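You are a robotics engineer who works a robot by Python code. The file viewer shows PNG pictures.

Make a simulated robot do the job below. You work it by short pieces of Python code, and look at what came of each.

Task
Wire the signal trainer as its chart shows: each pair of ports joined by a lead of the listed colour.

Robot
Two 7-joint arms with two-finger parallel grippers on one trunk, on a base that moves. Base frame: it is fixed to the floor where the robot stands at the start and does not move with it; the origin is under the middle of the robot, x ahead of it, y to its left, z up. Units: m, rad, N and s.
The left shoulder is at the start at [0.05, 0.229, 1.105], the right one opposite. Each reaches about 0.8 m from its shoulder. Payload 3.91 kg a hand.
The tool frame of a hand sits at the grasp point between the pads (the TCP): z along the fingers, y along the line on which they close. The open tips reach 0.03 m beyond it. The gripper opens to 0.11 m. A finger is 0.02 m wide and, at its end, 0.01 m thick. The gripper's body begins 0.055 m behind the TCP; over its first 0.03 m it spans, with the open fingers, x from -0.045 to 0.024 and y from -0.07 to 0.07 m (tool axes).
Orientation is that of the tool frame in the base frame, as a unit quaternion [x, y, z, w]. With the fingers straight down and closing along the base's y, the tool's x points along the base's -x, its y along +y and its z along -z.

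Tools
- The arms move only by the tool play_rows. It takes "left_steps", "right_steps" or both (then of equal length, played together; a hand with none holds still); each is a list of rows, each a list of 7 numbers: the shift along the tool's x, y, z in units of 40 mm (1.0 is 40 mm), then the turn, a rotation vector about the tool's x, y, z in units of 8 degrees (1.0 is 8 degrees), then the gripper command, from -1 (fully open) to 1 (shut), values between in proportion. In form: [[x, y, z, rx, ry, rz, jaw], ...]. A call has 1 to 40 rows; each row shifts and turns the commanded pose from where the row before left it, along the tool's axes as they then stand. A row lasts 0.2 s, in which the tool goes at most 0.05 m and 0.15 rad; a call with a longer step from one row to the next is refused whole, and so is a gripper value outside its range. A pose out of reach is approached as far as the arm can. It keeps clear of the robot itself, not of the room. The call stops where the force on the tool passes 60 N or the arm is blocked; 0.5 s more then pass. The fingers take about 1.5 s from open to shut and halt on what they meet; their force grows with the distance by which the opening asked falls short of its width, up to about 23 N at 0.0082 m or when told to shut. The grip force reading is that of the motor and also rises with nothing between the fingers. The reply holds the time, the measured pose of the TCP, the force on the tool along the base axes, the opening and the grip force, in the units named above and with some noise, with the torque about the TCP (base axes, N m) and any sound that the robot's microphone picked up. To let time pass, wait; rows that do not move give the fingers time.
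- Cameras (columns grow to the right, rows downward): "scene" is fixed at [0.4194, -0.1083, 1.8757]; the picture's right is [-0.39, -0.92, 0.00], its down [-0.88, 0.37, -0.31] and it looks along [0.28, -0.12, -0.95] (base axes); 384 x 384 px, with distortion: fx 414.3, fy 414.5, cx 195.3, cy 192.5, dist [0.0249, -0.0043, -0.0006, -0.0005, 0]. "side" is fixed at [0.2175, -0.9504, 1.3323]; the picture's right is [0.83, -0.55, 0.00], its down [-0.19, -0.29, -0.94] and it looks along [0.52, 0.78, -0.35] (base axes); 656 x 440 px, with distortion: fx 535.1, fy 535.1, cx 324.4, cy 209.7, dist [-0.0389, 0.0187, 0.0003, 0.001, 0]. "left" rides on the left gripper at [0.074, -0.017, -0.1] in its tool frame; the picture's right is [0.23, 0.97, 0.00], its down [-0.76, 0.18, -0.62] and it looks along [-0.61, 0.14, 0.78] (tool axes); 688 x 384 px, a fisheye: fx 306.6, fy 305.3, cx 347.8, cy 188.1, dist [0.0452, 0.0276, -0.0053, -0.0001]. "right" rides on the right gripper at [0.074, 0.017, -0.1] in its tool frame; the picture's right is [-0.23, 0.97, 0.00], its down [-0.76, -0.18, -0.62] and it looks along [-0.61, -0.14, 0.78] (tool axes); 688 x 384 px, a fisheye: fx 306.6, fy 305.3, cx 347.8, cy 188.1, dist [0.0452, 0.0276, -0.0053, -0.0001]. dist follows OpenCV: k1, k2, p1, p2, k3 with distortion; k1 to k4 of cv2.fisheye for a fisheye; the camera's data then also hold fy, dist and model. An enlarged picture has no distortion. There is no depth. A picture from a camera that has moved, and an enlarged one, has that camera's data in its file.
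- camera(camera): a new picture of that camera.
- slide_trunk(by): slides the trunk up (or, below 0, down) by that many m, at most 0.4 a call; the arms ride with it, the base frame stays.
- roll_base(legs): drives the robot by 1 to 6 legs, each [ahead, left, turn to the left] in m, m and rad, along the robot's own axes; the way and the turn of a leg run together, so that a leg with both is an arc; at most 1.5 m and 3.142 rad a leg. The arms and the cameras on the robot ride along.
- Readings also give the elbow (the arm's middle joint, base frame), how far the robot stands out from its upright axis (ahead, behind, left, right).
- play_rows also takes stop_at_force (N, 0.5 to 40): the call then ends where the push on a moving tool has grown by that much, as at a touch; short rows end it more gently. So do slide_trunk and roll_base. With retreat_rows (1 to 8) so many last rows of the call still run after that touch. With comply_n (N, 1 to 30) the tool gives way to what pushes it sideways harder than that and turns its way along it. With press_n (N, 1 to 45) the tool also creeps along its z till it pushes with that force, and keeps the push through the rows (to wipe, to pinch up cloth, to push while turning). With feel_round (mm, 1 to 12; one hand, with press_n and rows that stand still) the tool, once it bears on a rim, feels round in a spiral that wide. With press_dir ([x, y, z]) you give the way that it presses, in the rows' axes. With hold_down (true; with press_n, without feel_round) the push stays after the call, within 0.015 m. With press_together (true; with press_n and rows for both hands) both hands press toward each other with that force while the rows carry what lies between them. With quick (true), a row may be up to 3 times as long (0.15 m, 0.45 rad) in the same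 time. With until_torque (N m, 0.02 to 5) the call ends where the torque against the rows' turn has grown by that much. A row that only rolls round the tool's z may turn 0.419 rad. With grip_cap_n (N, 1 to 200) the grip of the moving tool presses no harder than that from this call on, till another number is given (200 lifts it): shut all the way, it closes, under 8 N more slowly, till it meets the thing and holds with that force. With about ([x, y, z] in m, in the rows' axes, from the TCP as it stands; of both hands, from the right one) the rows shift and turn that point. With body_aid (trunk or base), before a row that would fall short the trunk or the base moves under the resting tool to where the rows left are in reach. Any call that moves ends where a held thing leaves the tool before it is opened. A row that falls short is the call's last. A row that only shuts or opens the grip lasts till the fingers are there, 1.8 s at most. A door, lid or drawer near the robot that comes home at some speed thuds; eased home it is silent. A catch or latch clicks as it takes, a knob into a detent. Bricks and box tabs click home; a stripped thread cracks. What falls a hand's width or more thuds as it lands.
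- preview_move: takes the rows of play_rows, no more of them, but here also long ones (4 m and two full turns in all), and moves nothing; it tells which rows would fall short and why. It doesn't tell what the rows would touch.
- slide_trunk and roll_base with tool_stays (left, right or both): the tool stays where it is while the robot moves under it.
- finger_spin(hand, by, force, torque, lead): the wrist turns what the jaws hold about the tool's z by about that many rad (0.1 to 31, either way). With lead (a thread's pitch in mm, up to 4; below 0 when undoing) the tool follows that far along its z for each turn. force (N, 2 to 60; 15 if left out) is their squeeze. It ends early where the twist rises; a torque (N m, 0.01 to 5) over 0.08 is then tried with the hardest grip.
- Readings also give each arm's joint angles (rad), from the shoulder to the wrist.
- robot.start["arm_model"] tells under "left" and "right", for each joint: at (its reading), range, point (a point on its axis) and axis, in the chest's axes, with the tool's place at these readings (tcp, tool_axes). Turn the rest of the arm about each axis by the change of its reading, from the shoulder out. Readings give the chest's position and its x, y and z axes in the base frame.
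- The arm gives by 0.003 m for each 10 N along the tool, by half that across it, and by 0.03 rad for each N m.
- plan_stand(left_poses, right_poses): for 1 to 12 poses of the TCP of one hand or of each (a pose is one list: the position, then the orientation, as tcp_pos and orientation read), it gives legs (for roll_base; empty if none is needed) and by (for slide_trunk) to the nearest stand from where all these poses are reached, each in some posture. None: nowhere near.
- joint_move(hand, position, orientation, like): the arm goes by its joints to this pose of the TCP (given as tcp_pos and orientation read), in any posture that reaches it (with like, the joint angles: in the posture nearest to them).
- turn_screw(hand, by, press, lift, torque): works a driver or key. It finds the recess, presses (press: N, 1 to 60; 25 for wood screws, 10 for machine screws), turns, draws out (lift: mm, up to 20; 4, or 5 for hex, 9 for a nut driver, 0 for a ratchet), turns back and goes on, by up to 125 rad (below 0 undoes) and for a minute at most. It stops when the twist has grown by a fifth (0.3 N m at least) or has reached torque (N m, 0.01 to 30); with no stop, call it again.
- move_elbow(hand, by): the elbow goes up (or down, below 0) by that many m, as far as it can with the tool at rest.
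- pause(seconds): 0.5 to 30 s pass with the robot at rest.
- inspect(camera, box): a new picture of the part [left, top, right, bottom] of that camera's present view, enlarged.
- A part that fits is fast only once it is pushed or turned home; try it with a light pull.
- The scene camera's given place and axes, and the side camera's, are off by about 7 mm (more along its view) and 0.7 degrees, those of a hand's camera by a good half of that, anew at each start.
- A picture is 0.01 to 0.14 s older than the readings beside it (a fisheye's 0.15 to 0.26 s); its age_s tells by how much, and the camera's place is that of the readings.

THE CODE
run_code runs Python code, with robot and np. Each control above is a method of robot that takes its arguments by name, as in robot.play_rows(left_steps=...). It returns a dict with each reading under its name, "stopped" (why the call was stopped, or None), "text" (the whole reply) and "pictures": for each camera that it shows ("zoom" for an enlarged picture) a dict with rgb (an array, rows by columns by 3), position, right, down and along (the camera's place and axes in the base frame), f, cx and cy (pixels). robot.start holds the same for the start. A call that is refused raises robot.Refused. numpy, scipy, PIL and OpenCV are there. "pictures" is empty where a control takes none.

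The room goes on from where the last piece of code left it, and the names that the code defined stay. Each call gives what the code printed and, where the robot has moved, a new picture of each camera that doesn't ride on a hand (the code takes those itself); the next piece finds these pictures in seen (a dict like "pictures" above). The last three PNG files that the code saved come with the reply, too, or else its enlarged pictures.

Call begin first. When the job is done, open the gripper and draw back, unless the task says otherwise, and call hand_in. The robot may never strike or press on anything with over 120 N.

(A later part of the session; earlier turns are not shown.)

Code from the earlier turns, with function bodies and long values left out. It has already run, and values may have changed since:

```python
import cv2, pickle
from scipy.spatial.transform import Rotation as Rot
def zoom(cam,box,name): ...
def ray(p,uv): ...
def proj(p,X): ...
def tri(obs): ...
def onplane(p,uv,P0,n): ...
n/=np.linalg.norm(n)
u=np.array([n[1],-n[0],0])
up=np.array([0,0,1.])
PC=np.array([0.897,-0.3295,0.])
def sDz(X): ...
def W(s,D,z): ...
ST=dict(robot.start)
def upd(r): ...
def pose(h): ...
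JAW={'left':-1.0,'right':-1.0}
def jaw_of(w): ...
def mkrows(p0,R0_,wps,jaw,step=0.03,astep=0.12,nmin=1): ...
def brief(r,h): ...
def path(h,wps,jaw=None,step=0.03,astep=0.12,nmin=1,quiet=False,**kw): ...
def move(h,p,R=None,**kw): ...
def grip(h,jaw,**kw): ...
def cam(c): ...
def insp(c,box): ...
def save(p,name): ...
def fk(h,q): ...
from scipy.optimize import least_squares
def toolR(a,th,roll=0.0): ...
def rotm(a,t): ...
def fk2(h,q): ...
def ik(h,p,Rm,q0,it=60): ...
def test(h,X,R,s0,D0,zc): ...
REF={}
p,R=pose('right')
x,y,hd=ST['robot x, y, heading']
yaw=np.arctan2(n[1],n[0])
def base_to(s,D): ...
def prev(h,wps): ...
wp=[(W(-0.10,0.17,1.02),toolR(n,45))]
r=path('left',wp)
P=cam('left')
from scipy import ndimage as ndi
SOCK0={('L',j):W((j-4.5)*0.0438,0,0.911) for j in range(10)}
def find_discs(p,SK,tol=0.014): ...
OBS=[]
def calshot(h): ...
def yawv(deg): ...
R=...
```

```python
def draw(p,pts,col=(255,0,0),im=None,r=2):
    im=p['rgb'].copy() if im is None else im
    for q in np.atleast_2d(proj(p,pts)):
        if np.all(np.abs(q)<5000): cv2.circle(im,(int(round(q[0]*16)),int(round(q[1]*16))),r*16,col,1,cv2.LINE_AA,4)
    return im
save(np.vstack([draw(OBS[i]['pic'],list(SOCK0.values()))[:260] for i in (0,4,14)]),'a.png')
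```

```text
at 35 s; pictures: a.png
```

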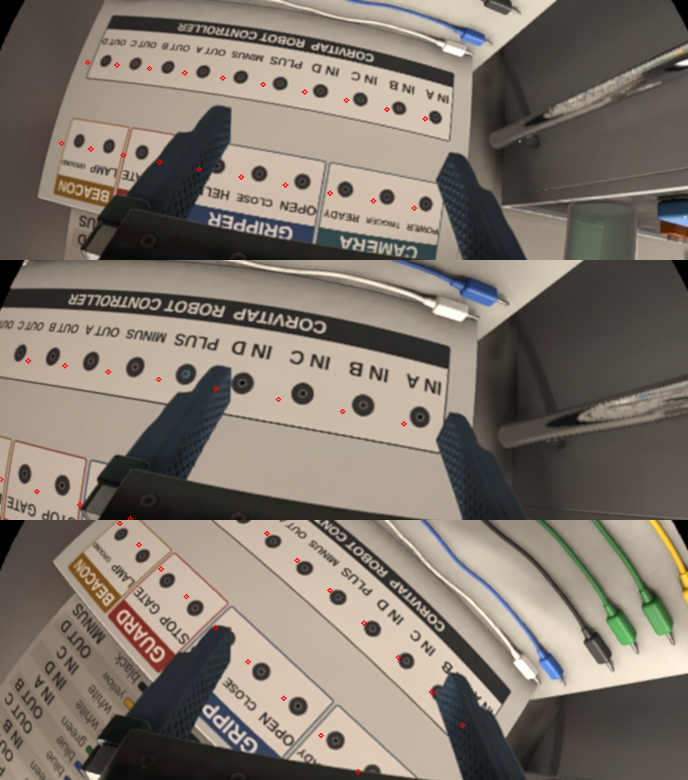

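```python
SOCK0={k:v-0.012*u+0.005*n for k,v in SOCK0.items()}
move('right',W(0.10,0.17,1.02),toolR(n,45));print(ST['right_joint angles'],sDz(ST['right_elbow']))
calshot('right')
for X,R in [(W(0.17,0.10,1.0),toolR(n,45)),(W(0.14,0.08,0.94),toolR(n,45)),(W(0.02,0.08,0.94),toolR(n,45)),(W(0.02,0.09,1.03),toolR(n,45)),(W(0.10,0.13,1.0),toolR(yawv(30),45)),(W(0.10,0.13,1.0),toolR(yawv(-30),45)),(W(0.10,0.13,1.0),toolR(n,45,35)),(W(0.10,0.13,1.0),toolR(n,45,-35)),(W(0.10,0.15,1.0),toolR(n,25))]:
    move('right',X,R,quiet=True);calshot('right')
move('right',W(0.25,0.22,1.08),toolR(n,45))
for o in OBS: o['d']=find_discs(o['pic'],SOCK0,0.018)
print([len(o['d']) for o in OBS])
save(np.zeros((4,4,3),np.uint8),'a.png')
```

```text
[right] t=37.9 stop=None sDz=[0.0984 0.1747 1.021 ] F=[ 0.5 -0.8  0.1] w=0.1101 g=0.0
   err 5.1mm 0.3deg
[-1.061, 2.562, 1.213, 2.155, -2.059, 1.297, -1.452] [0.3865 0.361  1.2306]
18 13 0.0077805413146549
11 7 0.007896292991709481
[right] t=41.1 stop=None sDz=[0.1453 0.0821 0.9496] F=[0.6 1.1 0.3] w=0.1101 g=0.1
   err 11.2mm 0.3deg
9 4 0.007793937423898988
[right] t=41.4 stop=None sDz=[0.144  0.0814 0.9492] F=[-0.1  0.2 -1. ] w=0.1101 g=0.0
   err 124.3mm 0.3deg
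9 4 0.00785696408048359
[right] t=41.9 stop=None sDz=[0.1432 0.0828 0.951 ] F=[-0.3 -0.4 -0.2] w=0.1101 g=0.1
   err 146.6mm 0.4deg
9 4 0.007866146623764381
[right] t=43.4 stop=None sDz=[0.1014 0.1309 1.0029] F=[ 0.4 -0.6 -0.4] w=0.1101 g=0.0
   err 3.3mm 0.6deg
14 14 0.007853910228305618
[right] t=44.8 stop=None sDz=[0.102  0.1288 1.001 ] F=[0.  0.1 0. ] w=0.1101 g=0.1
   err 2.6mm 32.4deg
18 11 0.007838129342509922
13 16 0.00793121121054828
[right] t=48.0 stop=None sDz=[0.1007 0.1297 1.0001] F=[0.3 0.  0.4] w=0.1101 g=0.0
   err 0.8mm 37.6deg
18 11 0.007861107378626298
[right] t=48.9 stop=None sDz=[0.1029 0.1406 1.0014] F=[-0.1  0.  -0.3] w=0.1101 g=0.1
   err 10.0mm 10.0deg
17 10 0.007857917545101201
[right] t=50.7 stop=None sDz=[0.2492 0.2173 1.0801] F=[-1.2  0.8 -0.4] w=0.1101 g=0.1
   err 2.8mm 0.5deg
[18, 14, 17, 8, 10, 4, 9, 6, 16, 13, 16, 16, 11, 8, 12, 13, 8, 8, 10, 6, 18, 13, 15, 7, 9, 4, 9, 4, 9, 4, 14, 14, 18, 11, 13, 16, 18, 11, 17, 10]
at 51 s; pictures: scene, side
```

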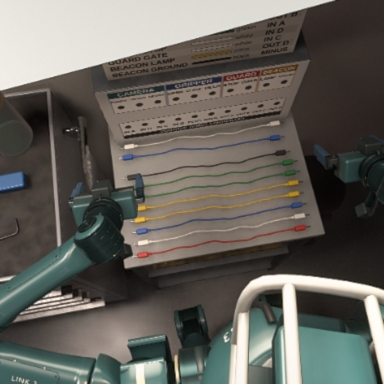

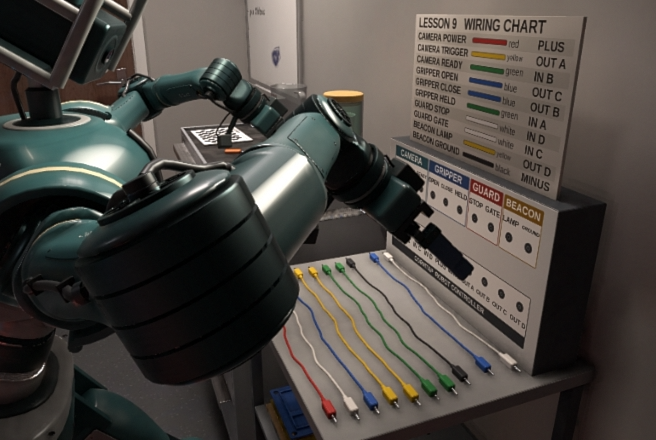

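```python
CAL={k:np.zeros(6) for k in('left','right','side','scene')}
def fix(p,name,c=None):
    c=CAL[name] if c is None else c
    M=np.stack([p['right'],p['down'],p['along']],1)
    U_,_,V_=np.linalg.svd(M);M=U_@V_
    q=dict(p);q['position']=np.array(p['position'])+M@c[:3];M2=M@Rot.from_rotvec(c[3:]).as_matrix()
    q['right'],q['down'],q['along']=M2.T;return q
keys=sorted(SOCK0)
def socks(x):
    ya,D,zL,zU=x[:4];a=Rot.from_rotvec(up*ya).apply(u)
    return {k:PC-D*n+a*x[4+i]+up*(zL if k[0]=='L' else zU) for i,k in enumerate(keys)}
def res(x,obs,per=False):
    S=socks(x);c={'left':x[24:30],'right':x[30:36]};out=[]
    for o in obs:
        if not o['d']: out.append(np.zeros((0,2)));continue
        q=fix(o['pic'],o['h'],c[o['h']]);X=np.array([S[k] for k in o['d']]);uv=np.array([v[0] for v in o['d'].values()])
        dist=np.linalg.norm(X-q['position'],axis=1)[:,None]
        out.append((np.atleast_2d(proj(q,X))-uv)/q['f']*dist*1000)
    if per: return out
    return np.r_[np.concatenate(out).ravel(),x[24:27]/0.004*.3,x[30:33]/0.004*.3,x[27:30]/0.007*.3,x[33:36]/0.007*.3]
x=np.r_[0,-0.005,0.911,1.009,[sDz(SOCK0[k])[0] for k in keys],np.zeros(12)]
for it in range(2):
    f=least_squares(res,x,args=(OBS,),loss='soft_l1',x_scale=0.001);x=f.x
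    SK=socks(x);CAL['left']=x[24:30];CAL['right']=x[30:36]
    for o in OBS: o['d']=find_discs(fix(o['pic'],o['h']),SK,0.008)
print(x[:4],x[4:14],x[14:24],x[24:30],x[30:36],sep='\n')
for o,e in zip(OBS,res(x,OBS,True)): print(o['h'],len(e),e.mean(0).round(2),e.std(0).round(2))
```

```text
[-0.0017 -0.0041  0.9042  1.0035]
[-0.2168 -0.1726 -0.1281 -0.0841 -0.0397  0.0044  0.0481  0.0914  0.1348  0.1777]
[-0.2163 -0.172  -0.1273 -0.0828 -0.0386  0.0056  0.0487  0.0921  0.1349  0.1774]
[ 0.0051  0.0026 -0.0068 -0.0028 -0.0046  0.0038]
[-0.0009  0.005  -0.0042  0.0107  0.0007  0.0088]
left 18 [-0.33 -0.96] [0.8  0.55]
left 14 [-1.21 -1.76] [0.48 0.35]
left 17 [0.11 2.14] [0.29 0.55]
left 8 [-0.01  1.9 ] [0.1  0.87]
left 10 [-0.08  0.13] [0.29 0.21]
left 4 [-0.1  -0.08] [0.22 0.03]
left 9 [0.82 0.52] [0.71 0.09]
left 6 [0.1  0.25] [0.5  0.06]
left 16 [ 1.02 -4.54] [1.02 0.63]
left 13 [ 0.38 -5.52] [0.7  0.56]
left 15 [0.67 1.84] [0.84 0.72]
left 15 [0.35 1.58] [0.93 0.8 ]
left 11 [-0.74 -0.11] [0.49 0.95]
left 8 [-1.18 -0.06] [0.46 0.71]
left 8 [4.02 0.91] [2.32 2.25]
left 8 [3.99 0.71] [2.75 2.28]
left 8 [-1.57 -0.72] [1.95 2.55]
left 8 [-2.03 -1.15] [2.06 2.69]
left 10 [-0.78 -0.01] [0.78 0.41]
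left 6 [-0.98 -0.26] [0.98 0.44]
right 18 [-0.02 -3.75] [1.15 1.38]
right 13 [-0.84 -4.16] [1.11 1.68]
right 15 [-0.69  3.07] [0.95 0.6 ]
right 7 [-0.45  2.71] [0.97 0.64]
right 9 [ 1.98 -0.67] [1.02 0.53]
right 4 [ 0.84 -1.11] [0.78 0.35]
right 9 [0.12 0.96] [0.17 0.14]
right 4 [-0.24  0.6 ] [0.14 0.08]
right 9 [-3.22 -2.89] [0.98 0.27]
right 4 [-2.98 -3.36] [0.86 0.1 ]
right 14 [2.48 0.73] [0.24 0.96]
right 14 [2.24 0.28] [0.28 0.9 ]
right 18 [-0.92  0.52] [0.37 0.37]
right 11 [-1.68  0.21] [0.15 0.43]
right 13 [ 1.29 -1.  ] [1.03 0.61]
right 16 [ 0.6 -1.2] [1.44 0.93]
right 18 [0.59 1.87] [0.22 0.4 ]
right 11 [0.1  1.65] [0.19 0.36]
right 17 [-0.36 -0.16] [0.43 0.73]
right 10 [-1.03 -0.11] [0.21 0.4 ]
at 51 s; pictures: none, as the robot has not moved
```

```python
def chest():
    return np.array(ST['chest position']),np.array(ST['chest axes']).T
print(ST['chest axes'],ST['right_joint angles'])
def Rbase():
    hd=ST['robot x, y, heading'][2];return Rot.from_rotvec(up*hd).as_matrix()
def ikw(h,X,R,q0,it=60):
    c=np.array(ST['chest position']);B=Rbase()
    return ik(h,B.T@(X-c),B.T@R.as_matrix(),q0,it)
X=W(0.42,0.36,1.12);R=toolR(n,45)
move('right',X,R);print(ST['right_joint angles'],sDz(ST['right_elbow']))
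for q0 in ([1.79,0.586,1.6,1.86,1.787,1.47,1.857],[1.79,0.586,-1.6,1.86,-1.787,1.47,-1.857],[1.79,0.586,-1.6,1.86,1.787,1.47,1.857],[1.79,0.586,1.6,1.86,-1.787,1.47,-1.857]):
    print(ikw('right',W(0.10,0.15,1.0),R,q0),ikw('right',X,R,q0))
```

```text
[[0.9752, -0.2214, -0.0001], [0.2214, 0.9752, 0.0], [0.0001, 0.0, 1.0]] [-0.649, 1.988, 1.011, 2.346, -1.84, 1.222, -1.925]
[right] t=52.8 stop=None sDz=[0.418  0.3631 1.1178] F=[-0.4  0.2 -0.2] w=0.1101 g=0.0
   err 4.2mm 0.2deg
[-0.335, 1.147, 1.361, 2.407, -1.543, 1.843, -2.705] [0.5204 0.6343 1.0034]
(array([ 2.8233, -0.4014,  2.5656,  2.5133,  2.7512,  0.5534,  1.3056]), np.float64(0.43168031078311986), np.float64(0.0)) (array([ 2.4541, -0.3459,  1.5276,  2.3889,  1.4518,  1.5563,  1.0967]), np.float64(3.3011888132171617e-16), np.float64(0.055482280780601856))
(array([ 1.8518,  0.6071, -1.789 ,  2.0832, -2.1937,  1.3632, -1.5526]), np.float64(2.0178477911117038e-16), np.float64(0.43009749140277087)) (array([ 1.6931,  2.0849, -0.9901,  2.3889, -1.3679,  1.3366, -2.7696]), np.float64(2.4602135722224805e-16), np.float64(0.12432282973609032))
(array([ 1.7515,  0.6208, -1.6794,  2.0835,  0.9099, -1.4323,  1.5369]), np.float64(4.0917079321273776e-16), np.float64(0.42977801832195794)) (array([ 0.8531,  2.5656, -0.7257,  2.3913, -0.774 ,  0.6038,  3.002 ]), np.float64(0.03592347906468592), np.float64(0.0))
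(array([ 1.7388,  0.6217, -1.6659,  2.0832, -2.2369,  1.4402, -1.6112]), np.float64(3.1618430796790536e-16), np.float64(0.430087426550942)) (array([-0.3895,  1.1627,  1.3916,  2.389 , -1.5397,  1.81  , -2.7145]), np.float64(1.750997947372288e-16), np.float64(0.12430755039012897))
at 53 s; pictures: scene, side
```

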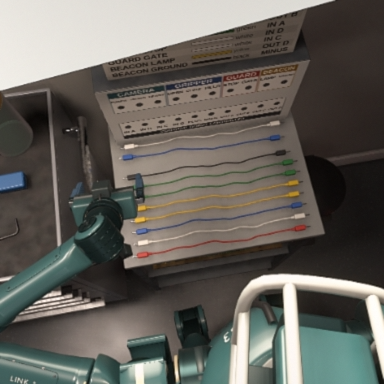

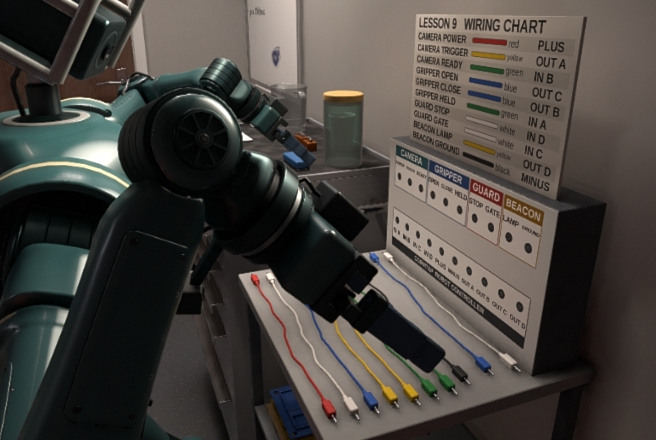

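```python
QN=[1.85,0.607,-1.789,2.08,-2.19,1.36,-1.55]
X=W(0.36,0.28,1.14);R=toolR(n,45)
q1,e,m=ikw('right',X,R,QN);print(q1,e,m)
q0=np.array(ST['right_joint angles']);c=np.array(ST['chest position'])
for t in np.linspace(0,1,7):
    P,_,pts,_=fk2('right',q0+(q1-q0)*t);print(sDz(c+Rbase()@P),sDz(c+Rbase()@pts[3]))
def jmove(h,X,R,like):
    r=upd(robot.joint_move(hand=h,position=[float(v) for v in X],orientation=[float(v) for v in R.as_quat()],like=[float(v) for v in like]));brief(r,h);print(ST[h+'_joint angles']);return r
r=jmove('right',X,R,q1)
```

```text
[ 1.6132  1.617  -0.9004  2.3191 -1.5964  1.4962 -2.4284] 2.1832612951561968e-16 0.1941574013093157
[0.4177 0.3641 1.1177] [0.5208 0.6325 1.0038]
[0.378  0.3298 1.1285] [0.5276 0.5903 1.0194]
[0.3458 0.3076 1.1397] [0.5323 0.5629 1.0465]
[0.3274 0.2939 1.147 ] [0.5357 0.5528 1.0773]
[0.3255 0.2856 1.1496] [0.5381 0.5587 1.1039]
[0.3384 0.2812 1.1475] [0.5398 0.5765 1.1199]
[0.36 0.28 1.14] [0.5407 0.5997 1.1213]
[right] t=57.0 stop=None sDz=[0.3596 0.2816 1.1405] F=[-0.2 -0.7 -0.8] w=0.1101 g=0.1
[0.963, 1.614, -0.222, 2.295, -1.571, 1.511, -2.426]
at 57 s; pictures: scene, side
```

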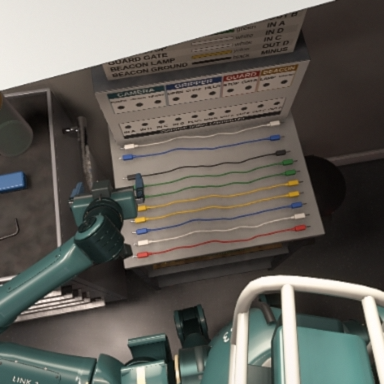

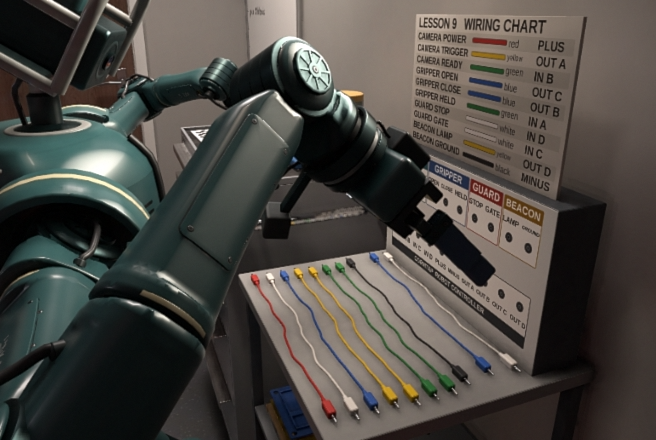

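```python
X=W(0.20,0.20,1.10);R=toolR(n,45)
q1,e,m=ikw('right',X,R,QN);print(q1,e,m)
r=jmove('right',X,R,q1)
def settle(t=0.5): return upd(robot.pause(seconds=t))
OBS=[]
def calshot(h):
    settle(0.6);pp,RR=pose(h)
    z=cam(h);OBS.append(dict(h=h,pic=z,p=pp,R=RR,q=ST[h+'_joint angles'],d=find_discs(fix(z,h),SK,0.012)));print(len(OBS[-1]['d']),end=' ')
if ST['right_joint angles'][0]>1.2:
  for h,sg in(('right',1),('left',-1)):
    c0=-0.02
    for X,R in [(W(c0+sg*0.10,0.17,1.02),toolR(n,45)),(W(c0+sg*0.18,0.10,1.0),toolR(n,45)),(W(c0+sg*0.16,0.07,0.94),toolR(n,45)),(W(c0+sg*0.03,0.07,0.94),toolR(n,45)),(W(c0+sg*0.03,0.08,1.03),toolR(n,45)),(W(c0+sg*0.10,0.13,1.0),toolR(yawv(30),45)),(W(c0+sg*0.10,0.13,1.0),toolR(yawv(-30),45)),(W(c0+sg*0.10,0.13,1.0),toolR(n,45,35)),(W(c0+sg*0.10,0.13,1.0),toolR(n,45,-35)),(W(c0+sg*0.10,0.15,1.0),toolR(n,25))]:
        move(h,X,R,quiet=True);calshot(h);print('settled err',(pose(h)[0]-X)*1000)
    move(h,W(sg*0.25,0.22,1.08),toolR(n,45))
  for it in range(2):
    f=least_squares(res,x,args=(OBS,),loss='soft_l1',x_scale=0.001);x=f.x
    SK=socks(x);CAL['left']=x[24:30];CAL['right']=x[30:36]
    for o in OBS: o['d']=find_discs(fix(o['pic'],o['h']),SK,0.008)
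  print(x[:4],x[4:14],x[14:24],x[24:30],x[30:36],sep='\n')
  for o,e in zip(OBS,res(x,OBS,True)): print(o['h'],len(e),e.mean(0).round(2),e.std(0).round(2))
```

```text
[ 2.0456  0.9846 -1.5693  2.2431 -1.8662  1.4771 -1.8703] 2.5606650136805967e-16 0.2701444298881852
[right] t=59.5 stop=None sDz=[0.1994 0.1992 1.0994] F=[0.1 0.2 1.1] w=0.1101 g=0.0
[1.977, 0.988, -1.496, 2.248, -1.887, 1.511, -1.88]
18 settled err [-1.4816 -0.7382  2.8   ]
16 settled err [ 1.0261  1.5061 -0.6   ]
9 settled err [ 0.3345 -1.0345 -0.6   ]
10 settled err [-2.1268  0.9097 -0.1   ]
16 settled err [-2.1763 -0.7104 -0.1   ]
[right] t=70.9 stop=None sDz=[0.0775 0.1275 0.9985] F=[ 0.6  0.6 -0.6] w=0.1101 g=0.0
   err 3.8mm 0.5deg
14 settled err [ 3.4166  1.7422 -1.5   ]
[right] t=73.8 stop=None sDz=[0.0827 0.1309 1.0018] F=[-0.1 -1.3 -0.3] w=0.1101 g=0.0
   err 3.4mm 0.4deg
11 settled err [-0.3834 -0.3578  1.8   ]
12 settled err [-1.5834 -1.6578 -1.4   ]
12 settled err [ 1.5166 -0.0578  0.7   ]
11 settled err [-0.6825  0.102  -1.2   ]
[right] t=84.9 stop=None sDz=[0.2484 0.2195 1.0788] F=[ 0.5 -0.2 -0.4] w=0.1101 g=0.0
   err 2.0mm 0.4deg
[left] t=86.6 stop=None sDz=[-0.1206  0.177   1.0212] F=[-0.5 -0.1 -0.9] w=0.1101 g=0.2
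   err 7.1mm 0.4deg
18 settled err [-6.7837  1.753   0.7   ]
[left] t=88.4 stop=None sDz=[-0.2002  0.0962  0.9986] F=[0.1 0.5 0.3] w=0.1101 g=0.1
   err 4.1mm 0.4deg
16 settled err [ 3.7024 -1.1099 -1.9   ]
[left] t=90.0 stop=None sDz=[-0.1781  0.0674  0.9427] F=[ 0.5 -0.8  0.4] w=0.1101 g=0.1
   err 4.2mm 0.5deg
9 settled err [ 1.9913 -2.4487  2.7   ]
[left] t=92.0 stop=None sDz=[-0.0543  0.0719  0.9386] F=[-0.2 -0.5  0. ] w=0.1101 g=0.1
   err 4.9mm 0.4deg
10 settled err [-1.1474  4.7071 -1.7   ]
16 settled err [ 0.103 -0.513  1.9  ]
12 settled err [ 0.6146 -1.1666  0.    ]
14 settled err [ 2.1146  0.8334 -0.3   ]
12 settled err [-1.1854 -1.3666  0.4   ]
12 settled err [-0.5854  0.4334 -2.3   ]
[left] t=106.5 stop=None sDz=[-0.119   0.1486  1.0027] F=[ 0.1 -0.7 -0.2] w=0.1101 g=0.1
   err 3.2mm 0.3deg
10 settled err [ 1.2154 -1.4068  2.7   ]
[left] t=108.7 stop=None sDz=[-0.2533  0.2223  1.0812] F=[ 0.4 -0.1 -0.4] w=0.1101 g=0.1
   err 4.2mm 0.2deg
[ 0.0094 -0.0087  0.8997  0.9993]
[-0.2158 -0.172  -0.1279 -0.0841 -0.0401  0.0037  0.0475  0.0913  0.1351  0.1788]
[-0.2159 -0.1721 -0.128  -0.0839 -0.04    0.0039  0.0476  0.0913  0.1353  0.1791]
[ 0.0033 -0.0021 -0.0023 -0.0094  0.0026 -0.0001]
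[-0.0013 -0.0009 -0.0016 -0.0022  0.0019  0.008 ]
right 18 [0.45 0.13] [0.27 0.31]
right 16 [ 0.26 -0.53] [0.12 0.14]
right 9 [0.04 0.9 ] [0.27 0.22]
right 10 [ 0.66 -0.02] [0.21 0.1 ]
right 16 [0.03 0.17] [0.2  0.13]
right 14 [ 0.87 -0.46] [0.3  0.26]
right 11 [-1.38 -0.33] [0.17 0.27]
right 12 [-1.11  0.33] [0.43 0.14]
right 12 [ 0.03 -0.1 ] [0.13 0.15]
right 11 [-1.46  0.36] [0.24 0.4 ]
left 18 [0.08 0.58] [0.13 0.09]
left 16 [-0.46 -0.24] [0.38 0.13]
left 9 [ 0.21 -0.92] [0.15 0.12]
left 10 [ 0.27 -0.19] [0.27 0.17]
left 16 [-0.01  1.36] [0.32 0.24]
left 12 [-0.25 -0.54] [0.16 0.11]
left 14 [0.75 0.31] [0.47 0.37]
left 12 [ 0.31 -1.04] [0.18 0.21]
left 12 [-0.71 -1.03] [0.26 0.28]
left 10 [-0.12  1.16] [0.35 0.24]
at 109 s; pictures: scene, side
```

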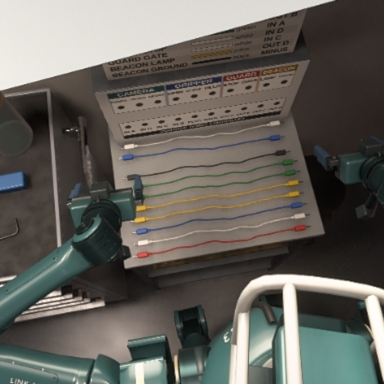

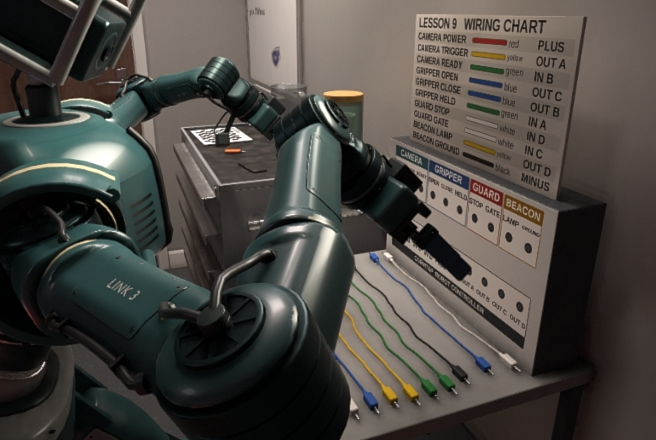

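```python
PC=np.mean(list(SK.values()),0)*[1,1,0];Rz=Rot.from_rotvec(up*x[0]);n=Rz.apply(n);u=Rz.apply(u);yaw=np.arctan2(n[1],n[0])
print(PC,n,sDz(SK[('L',0)]),sDz(SK[('U',9)]))
X=W(-0.16,0.12,0.93);R=toolR(n,30)
for i in range(4):
    move('left',X,R,quiet=True);e1=(pose('left')[0]-X)*1000;settle();print(e1,(pose('left')[0]-X)*1000,np.degrees((R.inv()*pose('left')[1]).as_rotvec()))
A=cam('left');print(proj(fix(A,'left'),W(-0.2,0.03,0.81)))
def look(h,X,half=45):
    P=fix(cam(h),h) if h in('left','right') else fix(cam(h),h);c=proj(P,X);H,Wd=P['rgb'].shape[:2]
    c=np.clip(c,[half,half],[Wd-half,H-half])
    return fix(insp(h,[c[0]-half,c[1]-half,c[0]+half,c[1]+half]),h)
def flip(im): return np.ascontiguousarray(im[::-1,::-1])
V1=look('left',W(-0.2,0.03,0.81),65);save(V1,'a.png')
move('left',W(-0.19,0.11,0.93),toolR(n,0),quiet=True);settle()
V2=look('left',W(-0.2,0.03,0.81),65);save(V2,'b.png');save(cam('left'),'c.png')
```

```text
[ 0.9094 -0.3135  0.    ] [ 0.9771 -0.2128  0.    ] [-0.1975 -0.      0.8997] [ 0.1974 -0.      0.9993]
[left] t=110.6 stop=None sDz=[-0.1588  0.1184  0.9268] F=[ 0.8 -0.1  0.5] w=0.1101 g=0.1
   err 3.8mm 0.7deg
[ 1.3385 -1.5279 -3.2   ] [ 1.4385 -1.4279 -2.8   ] [-0.4423  0.4507 -0.1813]
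[ 0.1385  0.6721 -1.    ] [ 0.0385  0.8721 -0.8   ] [-0.0767 -0.1844  0.0999]
[-0.3615  0.4721  0.2   ] [-0.2615  0.5721  0.3   ] [ 0.2444  0.0265 -0.1168]
[-0.0615 -2.5279  1.    ] [-0.1615 -2.3279  1.2   ] [-0.1749 -0.0625  0.1262]
[385.756  100.3972]
at 116 s; pictures: scene, side, a.png, b.png, c.png
```

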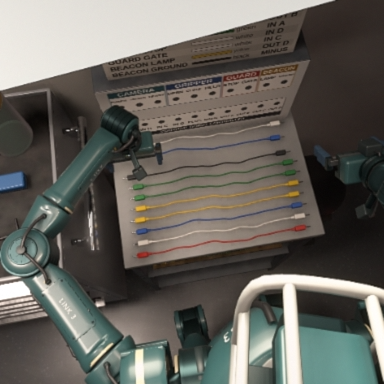

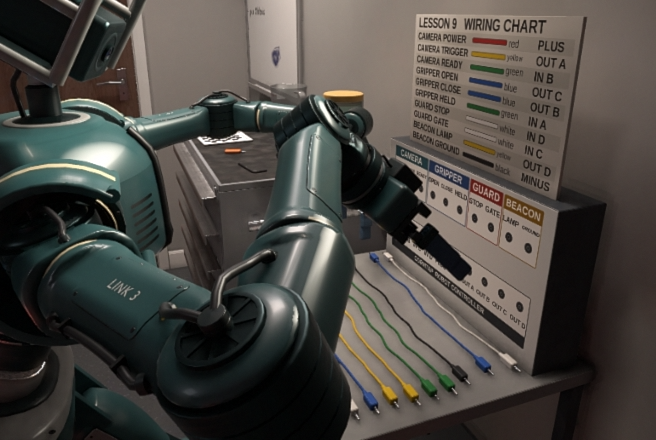

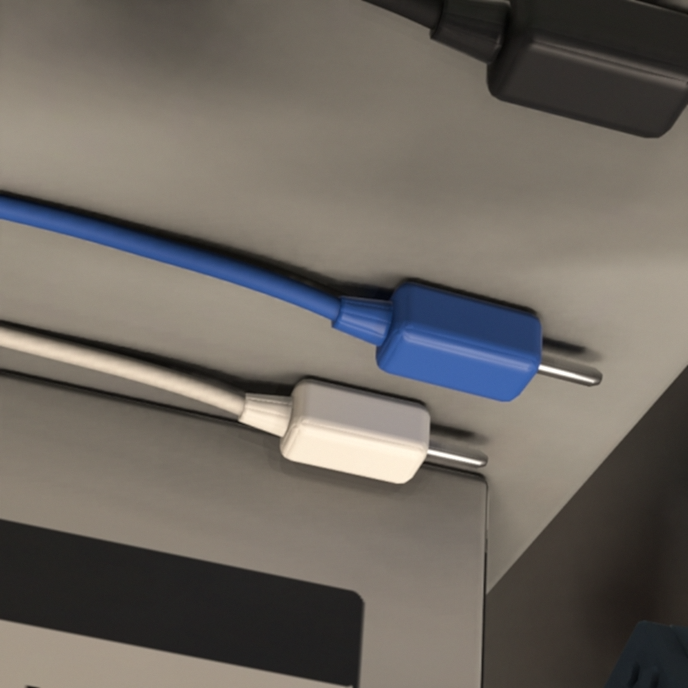

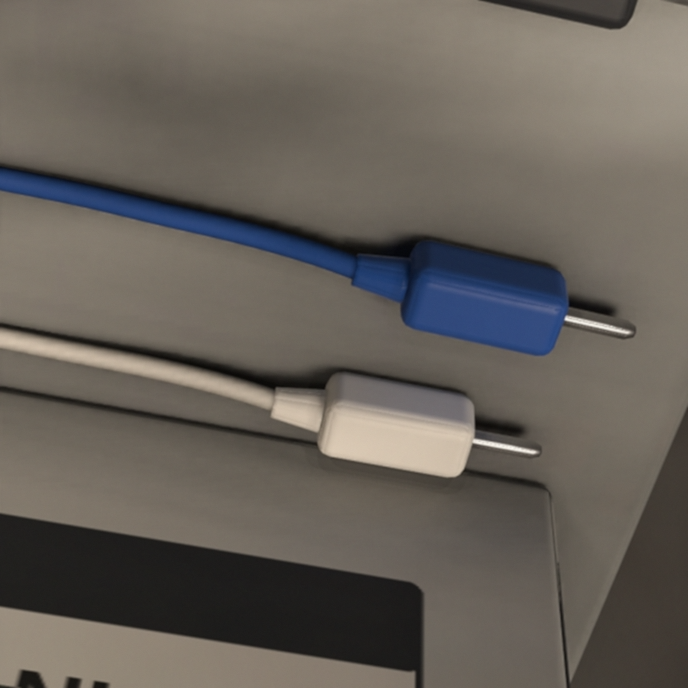

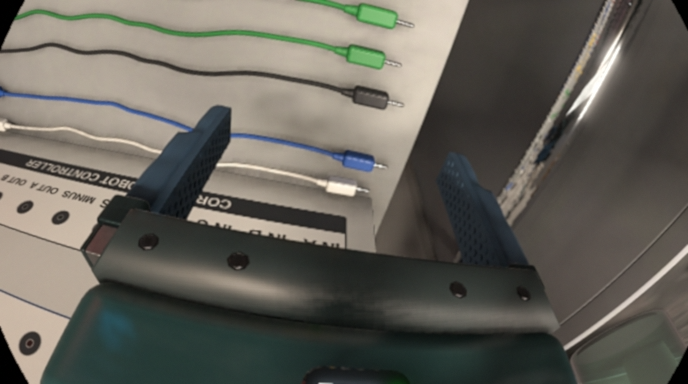

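```python
for nm,a,b in [('blue tip',(602,379),(636,332)),('blue relief end',(337,312),(355,270)),('white tip',(487,461),(541,451)),('white relief end',(243,407),(275,402)),('panel corner',(485,478),(549,489)),('label corner',(360,596),(421,589))]:
    X,e=tri([(V1,a),(V2,b)]);print(nm,sDz(X),np.round(e,4))
print(V1['f'],sDz(V1['position']),sDz(V2['position']))
def ortho(p,z,s0,s1,D0,D1,res=0.0002):
    A,B=np.meshgrid(np.arange(s0,s1,res),np.arange(D0,D1,res))
    X=PC+A.reshape(-1,1)*u-B.reshape(-1,1)*n+z*up
    uv=proj(p,X).reshape(*A.shape,2).astype(np.float32)
    return cv2.remap(p['rgb'],uv[...,0],uv[...,1],cv2.INTER_LINEAR)
V3=fix(insp('left',[310,0,430,120]),'left');save(V3,'a.png')
for nm,uv in [('pb1',(0,388)),('pb2',(270,437)),('pb3',(540,484))]: print(nm,sDz(onplane(V2,uv,[0,0,0.80],up)),sDz(onplane(V2,uv,PC,n)))
```

```text
blue tip [-0.2473  0.044   0.8086] [0.0009 0.0009]
blue relief end [-0.1969  0.0456  0.8088] [0.0009 0.0009]
white tip [-0.2384  0.0146  0.8089] [0.0009 0.0009]
white relief end [-0.1884  0.0147  0.809 ] [0.001 0.001]
panel corner [-0.2442  0.0005  0.8024] [0.0011 0.0011]
label corner [-0.2185  0.0014  0.8368] [0.0011 0.0011]
1424.5 [-0.1426  0.2379  0.9799] [-0.1766  0.189   1.0314]
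pb1 [-0.1393 -0.0002  0.8   ] [-0.1394 -0.      0.8002]
pb2 [-0.1903 -0.0004  0.8   ] [-0.1902  0.      0.8004]
pb3 [-0.2437 -0.      0.8   ] [-0.2437 -0.      0.8   ]
at 116 s; pictures: a.png
```

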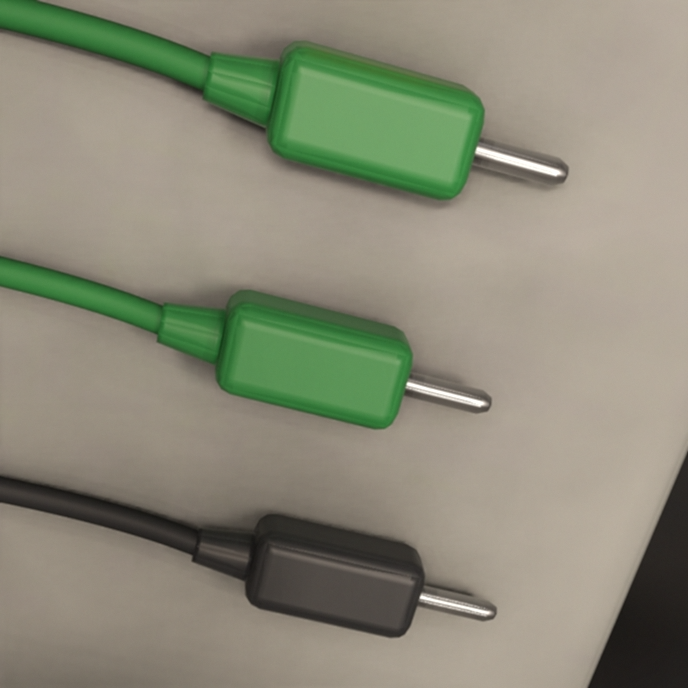

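```python
ZT=0.800
from scipy.spatial import ConvexHull
def sph(N=60):
    i=np.arange(N)+.5;ph=np.arccos(1-2*i/N);th=np.pi*(1+5**.5)*i
    return np.stack([np.cos(th)*np.sin(ph),np.sin(th)*np.sin(ph),np.cos(ph)],1)
SPH=sph(120)
GEO=dict(L=0.027,w=0.014,h=0.014,r=0.0025,pin=0.013,pr=0.0016,rel=0.010,r0=0.004,r1=0.0028)
def parts(g=None):
    g=g or GEO;r=g['r']
    body=np.concatenate([np.array([a*(g['L']/2-r),b*(g['w']/2-r),c*(g['h']/2-r)])+SPH*r for a in(-1,1) for b in(-1,1) for c in(-1,1)])
    t=np.linspace(0,2*np.pi,24,endpoint=False);C=np.stack([0*t,np.cos(t),np.sin(t)],1)
    pin=np.concatenate([C*g['pr']+[g['L']/2,0,0],SPH*g['pr']+[g['L']/2+g['pin']-g['pr'],0,0]])
    rel=np.concatenate([C*g['r0']-[g['L']/2,0,0],C*g['r1']-[g['L']/2+g['rel'],0,0]])
    return body,pin,rel
def drawplug(p,c,R,im=None,g=None,col=(255,0,255)):
    im=p['rgb'].copy() if im is None else im
    for P in parts(g):
        uv=proj(p,c+R.apply(P));hl=uv[ConvexHull(uv).vertices]
        cv2.polylines(im,[np.round(hl*16).astype(np.int32)],True,col,1,cv2.LINE_AA,4)
    return im
def axR(a):
    a=np.array(a,float);a/=np.linalg.norm(a);y=np.cross(up,a);y/=np.linalg.norm(y)
    return Rot.from_matrix(np.stack([a,y,np.cross(a,y)],1))
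def plug_from(p,tip,rel,z=None):
    z=ZT+GEO['h']/2 if z is None else z
    T=onplane(p,tip,[0,0,z],up);E=onplane(p,rel,[0,0,z],up);a=(T-E)/np.linalg.norm(T-E)
    c=((T-a*(GEO['L']/2+GEO['pin']))+(E+a*(GEO['L']/2+GEO['rel'])))/2
    return c,a,np.linalg.norm(T-E)
im=V3['rgb'].copy()
for t,e in [((568,173),(207,75)),((492,402),(161,322)),((497,611),(197,544))]:
    c,a,l=plug_from(V3,t,e);print(sDz(c),l);drawplug(V3,c,axR(a),im)
save(im,'a.png')
im=V1['rgb'].copy()
for t,e in [((602,379),(337,312)),((487,461),(243,407))]:
    c,a,l=plug_from(V1,t,e);print(sDz(c),l);drawplug(V1,c,axR(a),im)
save(im[240:520,180:640],'b.png')
```

```text
[-0.2039  0.1664  0.807 ] 0.050491751232249034
[-0.204   0.1356  0.807 ] 0.0504742771409936
[-0.2162  0.1048  0.807 ] 0.05035598790048813
[-0.2206  0.0424  0.807 ] 0.05082881892800565
[-0.2119  0.0115  0.807 ] 0.05064244760265502
at 116 s; pictures: a.png, b.png
```

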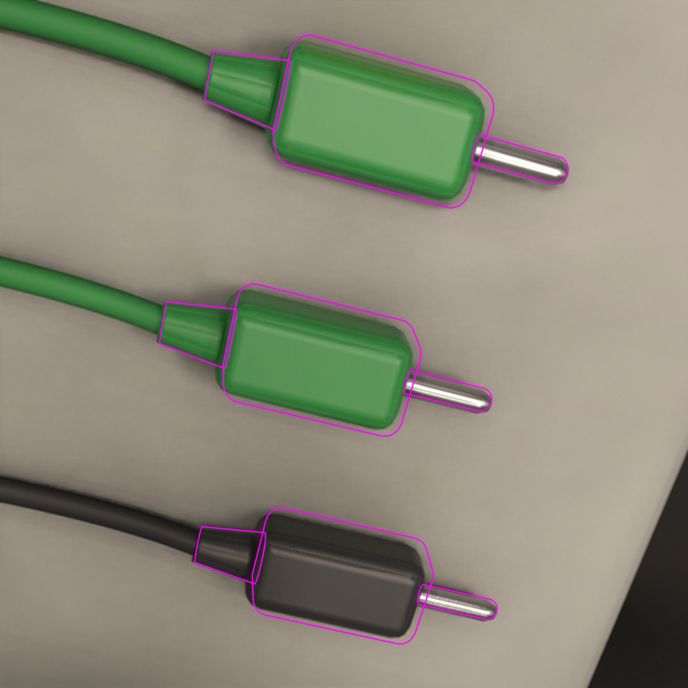

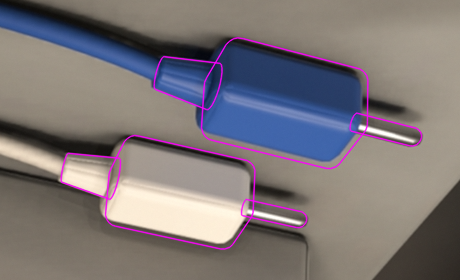

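```python
GEO.update(w=0.012,h=0.012,L=0.027,pin=0.014,rel=0.009,pr=0.0015,r0=0.0038,r1=0.0027)
move('left',W(-0.13,0.25,1.0),toolR(n,0),quiet=True)
move('right',W(0.13,0.25,1.0),toolR(n,0),quiet=True);settle()
ML=fix(insp('left',[170,0,490,230]),'left');MR=fix(insp('right',[200,0,520,230]),'right')
def gridimg(im,s0,D0,res,step=0.05):
    im=im.copy()
    for s in np.arange(np.ceil(s0/step-1e-6)*step,s0+im.shape[1]*res,step):
        i=int(round((s-s0)/res));cv2.line(im,(i,0),(i,8),(255,0,255),1);cv2.putText(im,f'{s:.2f}',(i-14,20),0,0.35,(255,0,255),1)
    for D in np.arange(np.ceil(D0/step-1e-6)*step,D0+im.shape[0]*res,step):
        i=int(round((D-D0)/res));cv2.line(im,(0,i),(8,i),(255,0,255),1);cv2.putText(im,f'{D:.2f}',(9,i+4),0,0.35,(255,0,255),1)
    return im
a=ortho(ML,0.803,-0.27,0.1,-0.02,0.33,0.0006);b=ortho(MR,0.803,-0.1,0.27,-0.02,0.33,0.0006)
save(gridimg(a,-0.27,-0.02,0.0006),'a.png');save(gridimg(b,-0.1,-0.02,0.0006),'b.png')
```

```text
at 120 s; pictures: scene, side, a.png, b.png
```

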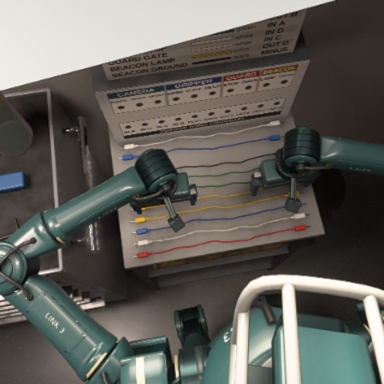

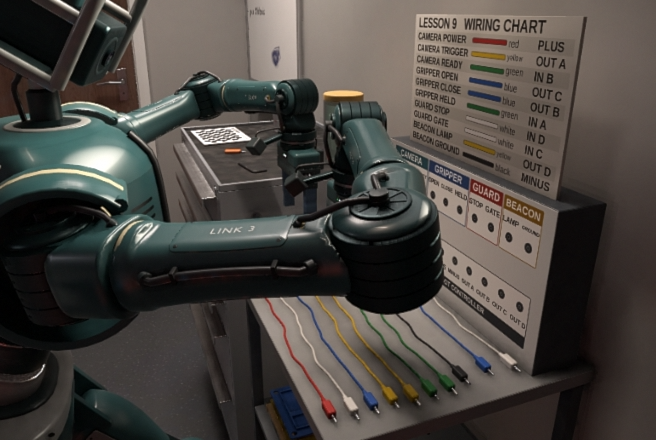

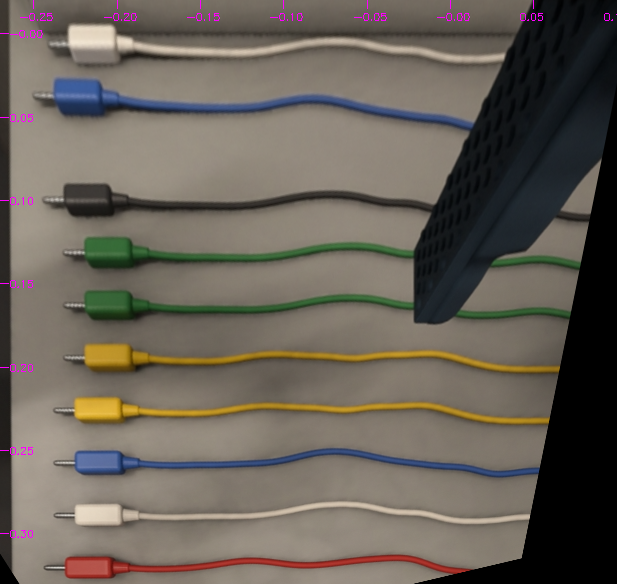

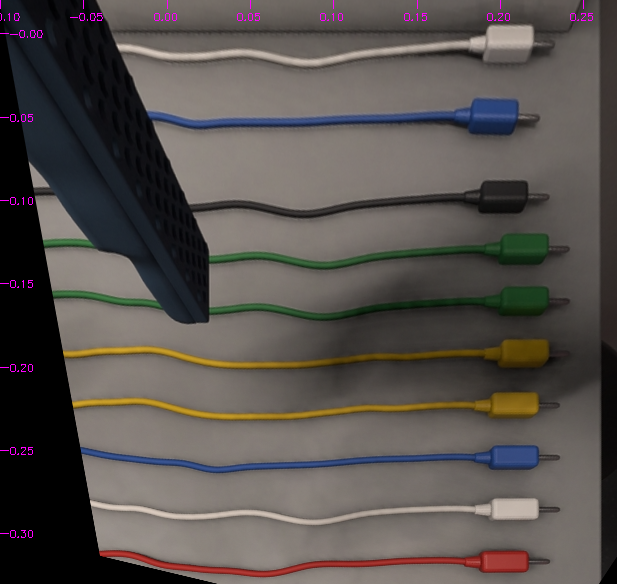

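```python
APEX=np.array([0.01,0,0.03])
def tcp_for(Xp,R,loc): return np.array(Xp)-R.apply(loc)
def at(h,loc): p,R=pose(h);return p+R.apply(loc)
def fine(h,X,R,tol=0.001,tries=3,**kw):
    for i in range(tries):
        move(h,X,R,quiet=True,**kw)
        p,Rr=pose(h)
        if np.linalg.norm(p-X)<tol and (Rr.inv()*R).magnitude()<0.012: break
    return p-X
grip('left',1);grip('right',1)
for h,sg in(('left',-1),('right',1)):
    R=toolR(n,35)
    move(h,tcp_for(W(sg*0.13,0.078,0.88),R,APEX),R,quiet=True)
    fine(h,tcp_for(W(sg*0.13,0.078,0.812),R,APEX),R)
    r=move(h,tcp_for(W(sg*0.13,0.078,0.795),R,APEX),R,step=0.002,stop_at_force=3)
    settle();print(h,sDz(at(h,APEX)),ST[h+'_wrist_force'],ST[h+'_joint angles'])
    save(cam(h),h+'.png')
    move(h,tcp_for(W(sg*0.13,0.078,0.83),R,APEX),R,quiet=True)
print(r['text'])
```

```text
[left] t=130.2 stop=stopped in row 9 (left hand): the force on the tool changed by as much as was asked; the commanded pose now lies on the row's line, as far along as the tool got sDz=[-0.129   0.086   0.8303] F=[1.1 0.3 1. ] w=0.0 g=17.9
   err 5.2mm 0.4deg
left [-0.1305  0.0777  0.8008] [-0.3, 0.2, 0.2] [1.445, 0.627, -1.787, 1.686, -2.334, 1.075, -1.801]
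[right] t=137.6 stop=stopped in row 9 (right hand): the force on the tool changed by as much as was asked; the commanded pose now lies on the row's line, as far along as the tool got sDz=[0.1264 0.0858 0.8303] F=[0.4 0.4 0.2] w=0.0 g=17.7
   err 6.3mm 0.2deg
right [0.1265 0.0767 0.8   ] [0.0, -0.1, -0.3] [1.417, 0.515, -1.745, 1.628, -2.339, 1.127, -1.792]
clock: 137.6
left_tcp_pos: [0.8514, -0.1693, 0.8597]
left_orientation: [0.103, 0.949, -0.032, 0.298]
left_wrist_force: [0.2, 0.2, 0.9]
left_moment: [-0.01, 0.0, 0.04]
left_width: 0.0
left_grip_force: 18.1
left_joint angles: [1.501, 0.637, -1.761, 1.719, -2.264, 1.126, -1.834]
left_elbow: [0.6526, 0.1319, 1.0851]
right_tcp_pos: [0.7986, -0.4188, 0.8303]
right_orientation: [0.103, 0.948, -0.033, 0.3]
right_wrist_force: [0.4, 0.4, 0.2]
right_moment: [0.01, -0.04, 0.03]
right_width: 0.0
right_grip_force: 17.7
right_joint angles: [1.417, 0.515, -1.745, 1.628, -2.339, 1.127, -1.792]
right_elbow: [0.5004, -0.6139, 1.0608]
right joints allow a turn about the tool's z of: [5.411, -1.571]
trunk travel left (down, up): [-0.326, 0.177]
robot x, y, heading: [0.2628, -0.1899, -0.225]
stands out: [0.599, 0.295, 0.463, 0.429]
chest position: [0.2626, -0.1875, 1.1065]
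chest axes: [[0.9752, -0.2214, 0.0], [0.2214, 0.9752, 0.0], [0.0, 0.0, 1.0]]
stopped in row 9 (right hand): the force on the tool changed by as much as was asked; the commanded pose now lies on the row's line, as far along as the tool got
at 139 s; pictures: scene, side, left.png, right.png
```

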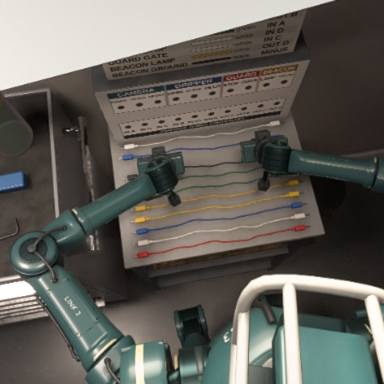

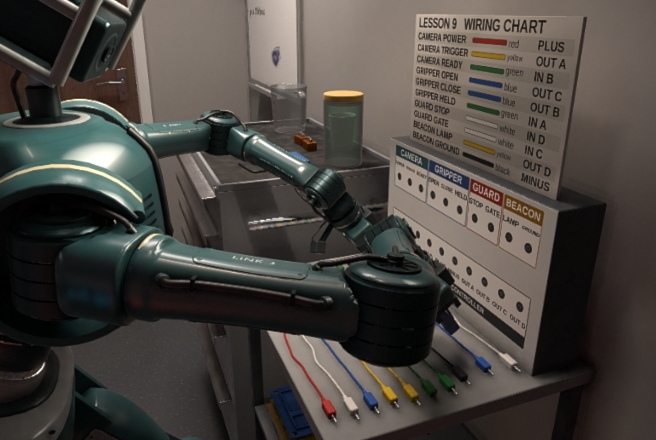

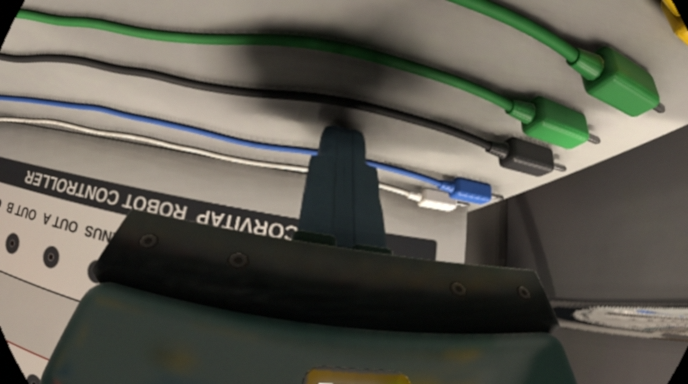

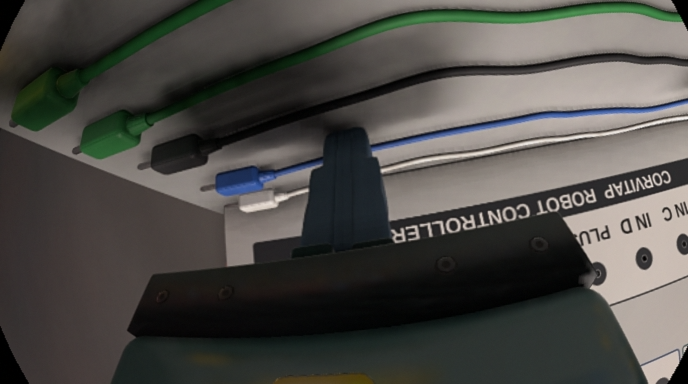

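```python
def hook(h,s,D0,D1,z=0.8015,th=35,s1=None,zup=0.83,a=None):
    R=toolR(n if a is None else a,th);s1=s if s1 is None else s1
    T=lambda s,D,z:tcp_for(W(s,D,z),R,APEX)
    move(h,T(s,D0+0.004,zup),R,quiet=True,step=0.02)
    fine(h,T(s,D0,z+0.016),R,tol=0.0012)
    r=move(h,T(s,D0,z),R,step=0.003,stop_at_force=5,quiet=True);a0=sDz(at(h,APEX))
    r=move(h,T(s1,D1,z),R,step=0.005,stop_at_force=8,quiet=True);a1=sDz(at(h,APEX))
    move(h,T(s1,D1-0.004,zup),R,quiet=True,step=0.015);print(h,'hook',a0,a1)
hook('left',-0.212,0.032,0.070,z=0.803)
hook('right',0.190,0.038,0.070,z=0.803)
settle();save(cam('left'),'left.png');save(cam('right'),'right.png')
```

```text
[left] t=140.3 stop=None sDz=[-0.2134  0.0441  0.8629] F=[ 0.8  0.  -0.3] w=0.0 g=18.4
   err 3.1mm 0.2deg
left hook [-0.2125  0.0304  0.8038] [-0.2115  0.0712  0.8042]
[right] t=148.4 stop=None sDz=[0.1928 0.0457 0.8466] F=[0.8 0.5 0.1] w=0.0 g=18.4
   err 4.1mm 0.2deg
right hook [0.1896 0.0379 0.8037] [0.19   0.0697 0.8031]
at 154 s; pictures: scene, side, left.png, right.png
```

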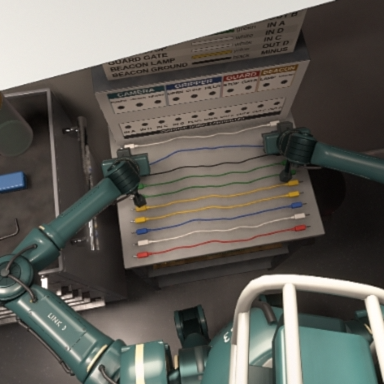

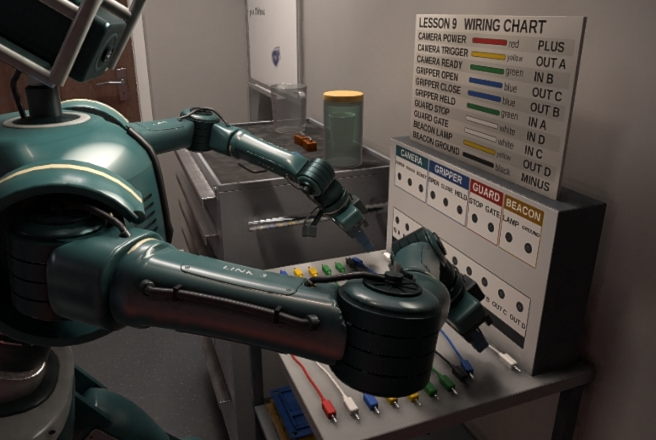

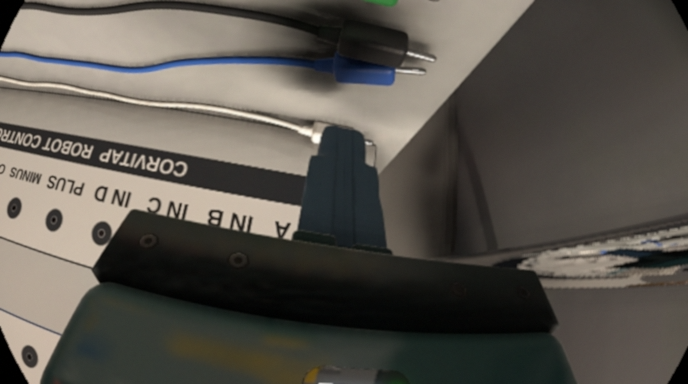

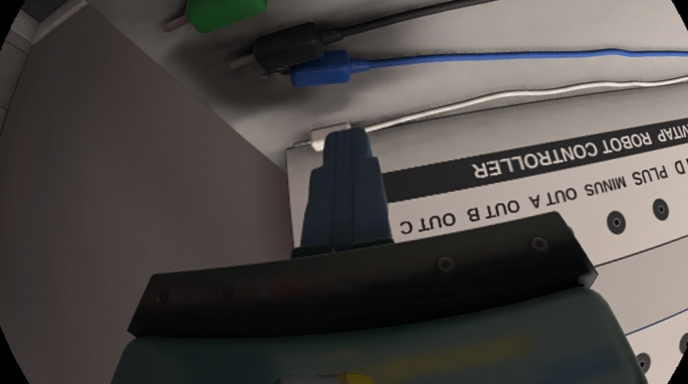

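```python
move('left',W(-0.2,0.09,0.88),toolR(n,35),quiet=True);move('right',W(0.2,0.09,0.88),toolR(n,35),quiet=True)
hook('left',-0.08,0.030,0.074)
move('left',W(-0.2,0.12,0.90),toolR(n,35),quiet=True)
hook('right',0.03,0.042,0.074)
R=toolR(n,45);T=lambda s,D,z:tcp_for(W(s,D,z),R,APEX)
fine('right',T(0.087,0.026,0.822),R)
r=move('right',T(0.087,0.008,0.822),R,step=0.002,stop_at_force=2.5);settle()
print('apex at panel touch',sDz(at('right',APEX)),'front corner',sDz(at('right',[-0.01,0,0.03])),ST['right_wrist_force'])
save(cam('right'),'right.png')
```

```text
[right] t=155.8 stop=None sDz=[0.1987 0.0893 0.8773] F=[ 1.   0.  -0.2] w=0.0 g=18.2
   err 3.1mm 0.4deg
left hook [-0.08    0.0306  0.7997] [-0.0792  0.0725  0.803 ]
[right] t=167.5 stop=None sDz=[0.0327 0.0541 0.8613] F=[-0.7 -1.1  0.2] w=0.0 g=17.5
   err 3.0mm 0.1deg
[right] t=168.7 stop=None sDz=[0.0274 0.0518 0.8491] F=[ 0.5  0.7 -0.2] w=0.0 g=17.8
   err 3.0mm 0.2deg
[right] t=174.1 stop=None sDz=[0.0295 0.0815 0.862 ] F=[-0.1  0.1  0.1] w=0.0 g=18.4
   err 3.0mm 0.2deg
right hook [0.0303 0.0411 0.8021] [0.0314 0.0725 0.8017]
[right] t=178.4 stop=stopped in row 8 (right hand): the force on the tool changed by as much as was asked; the commanded pose now lies on the row's line, as far along as the tool got sDz=[0.0875 0.0276 0.8488] F=[-0.4  0.6  0. ] w=0.0 g=17.7
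   err 5.7mm 0.3deg
apex at panel touch [0.0875 0.0133 0.8206] front corner [ 0.0875 -0.0008  0.8348] [-0.1, -0.3, 0.4]
at 179 s; pictures: scene, side, right.png
```

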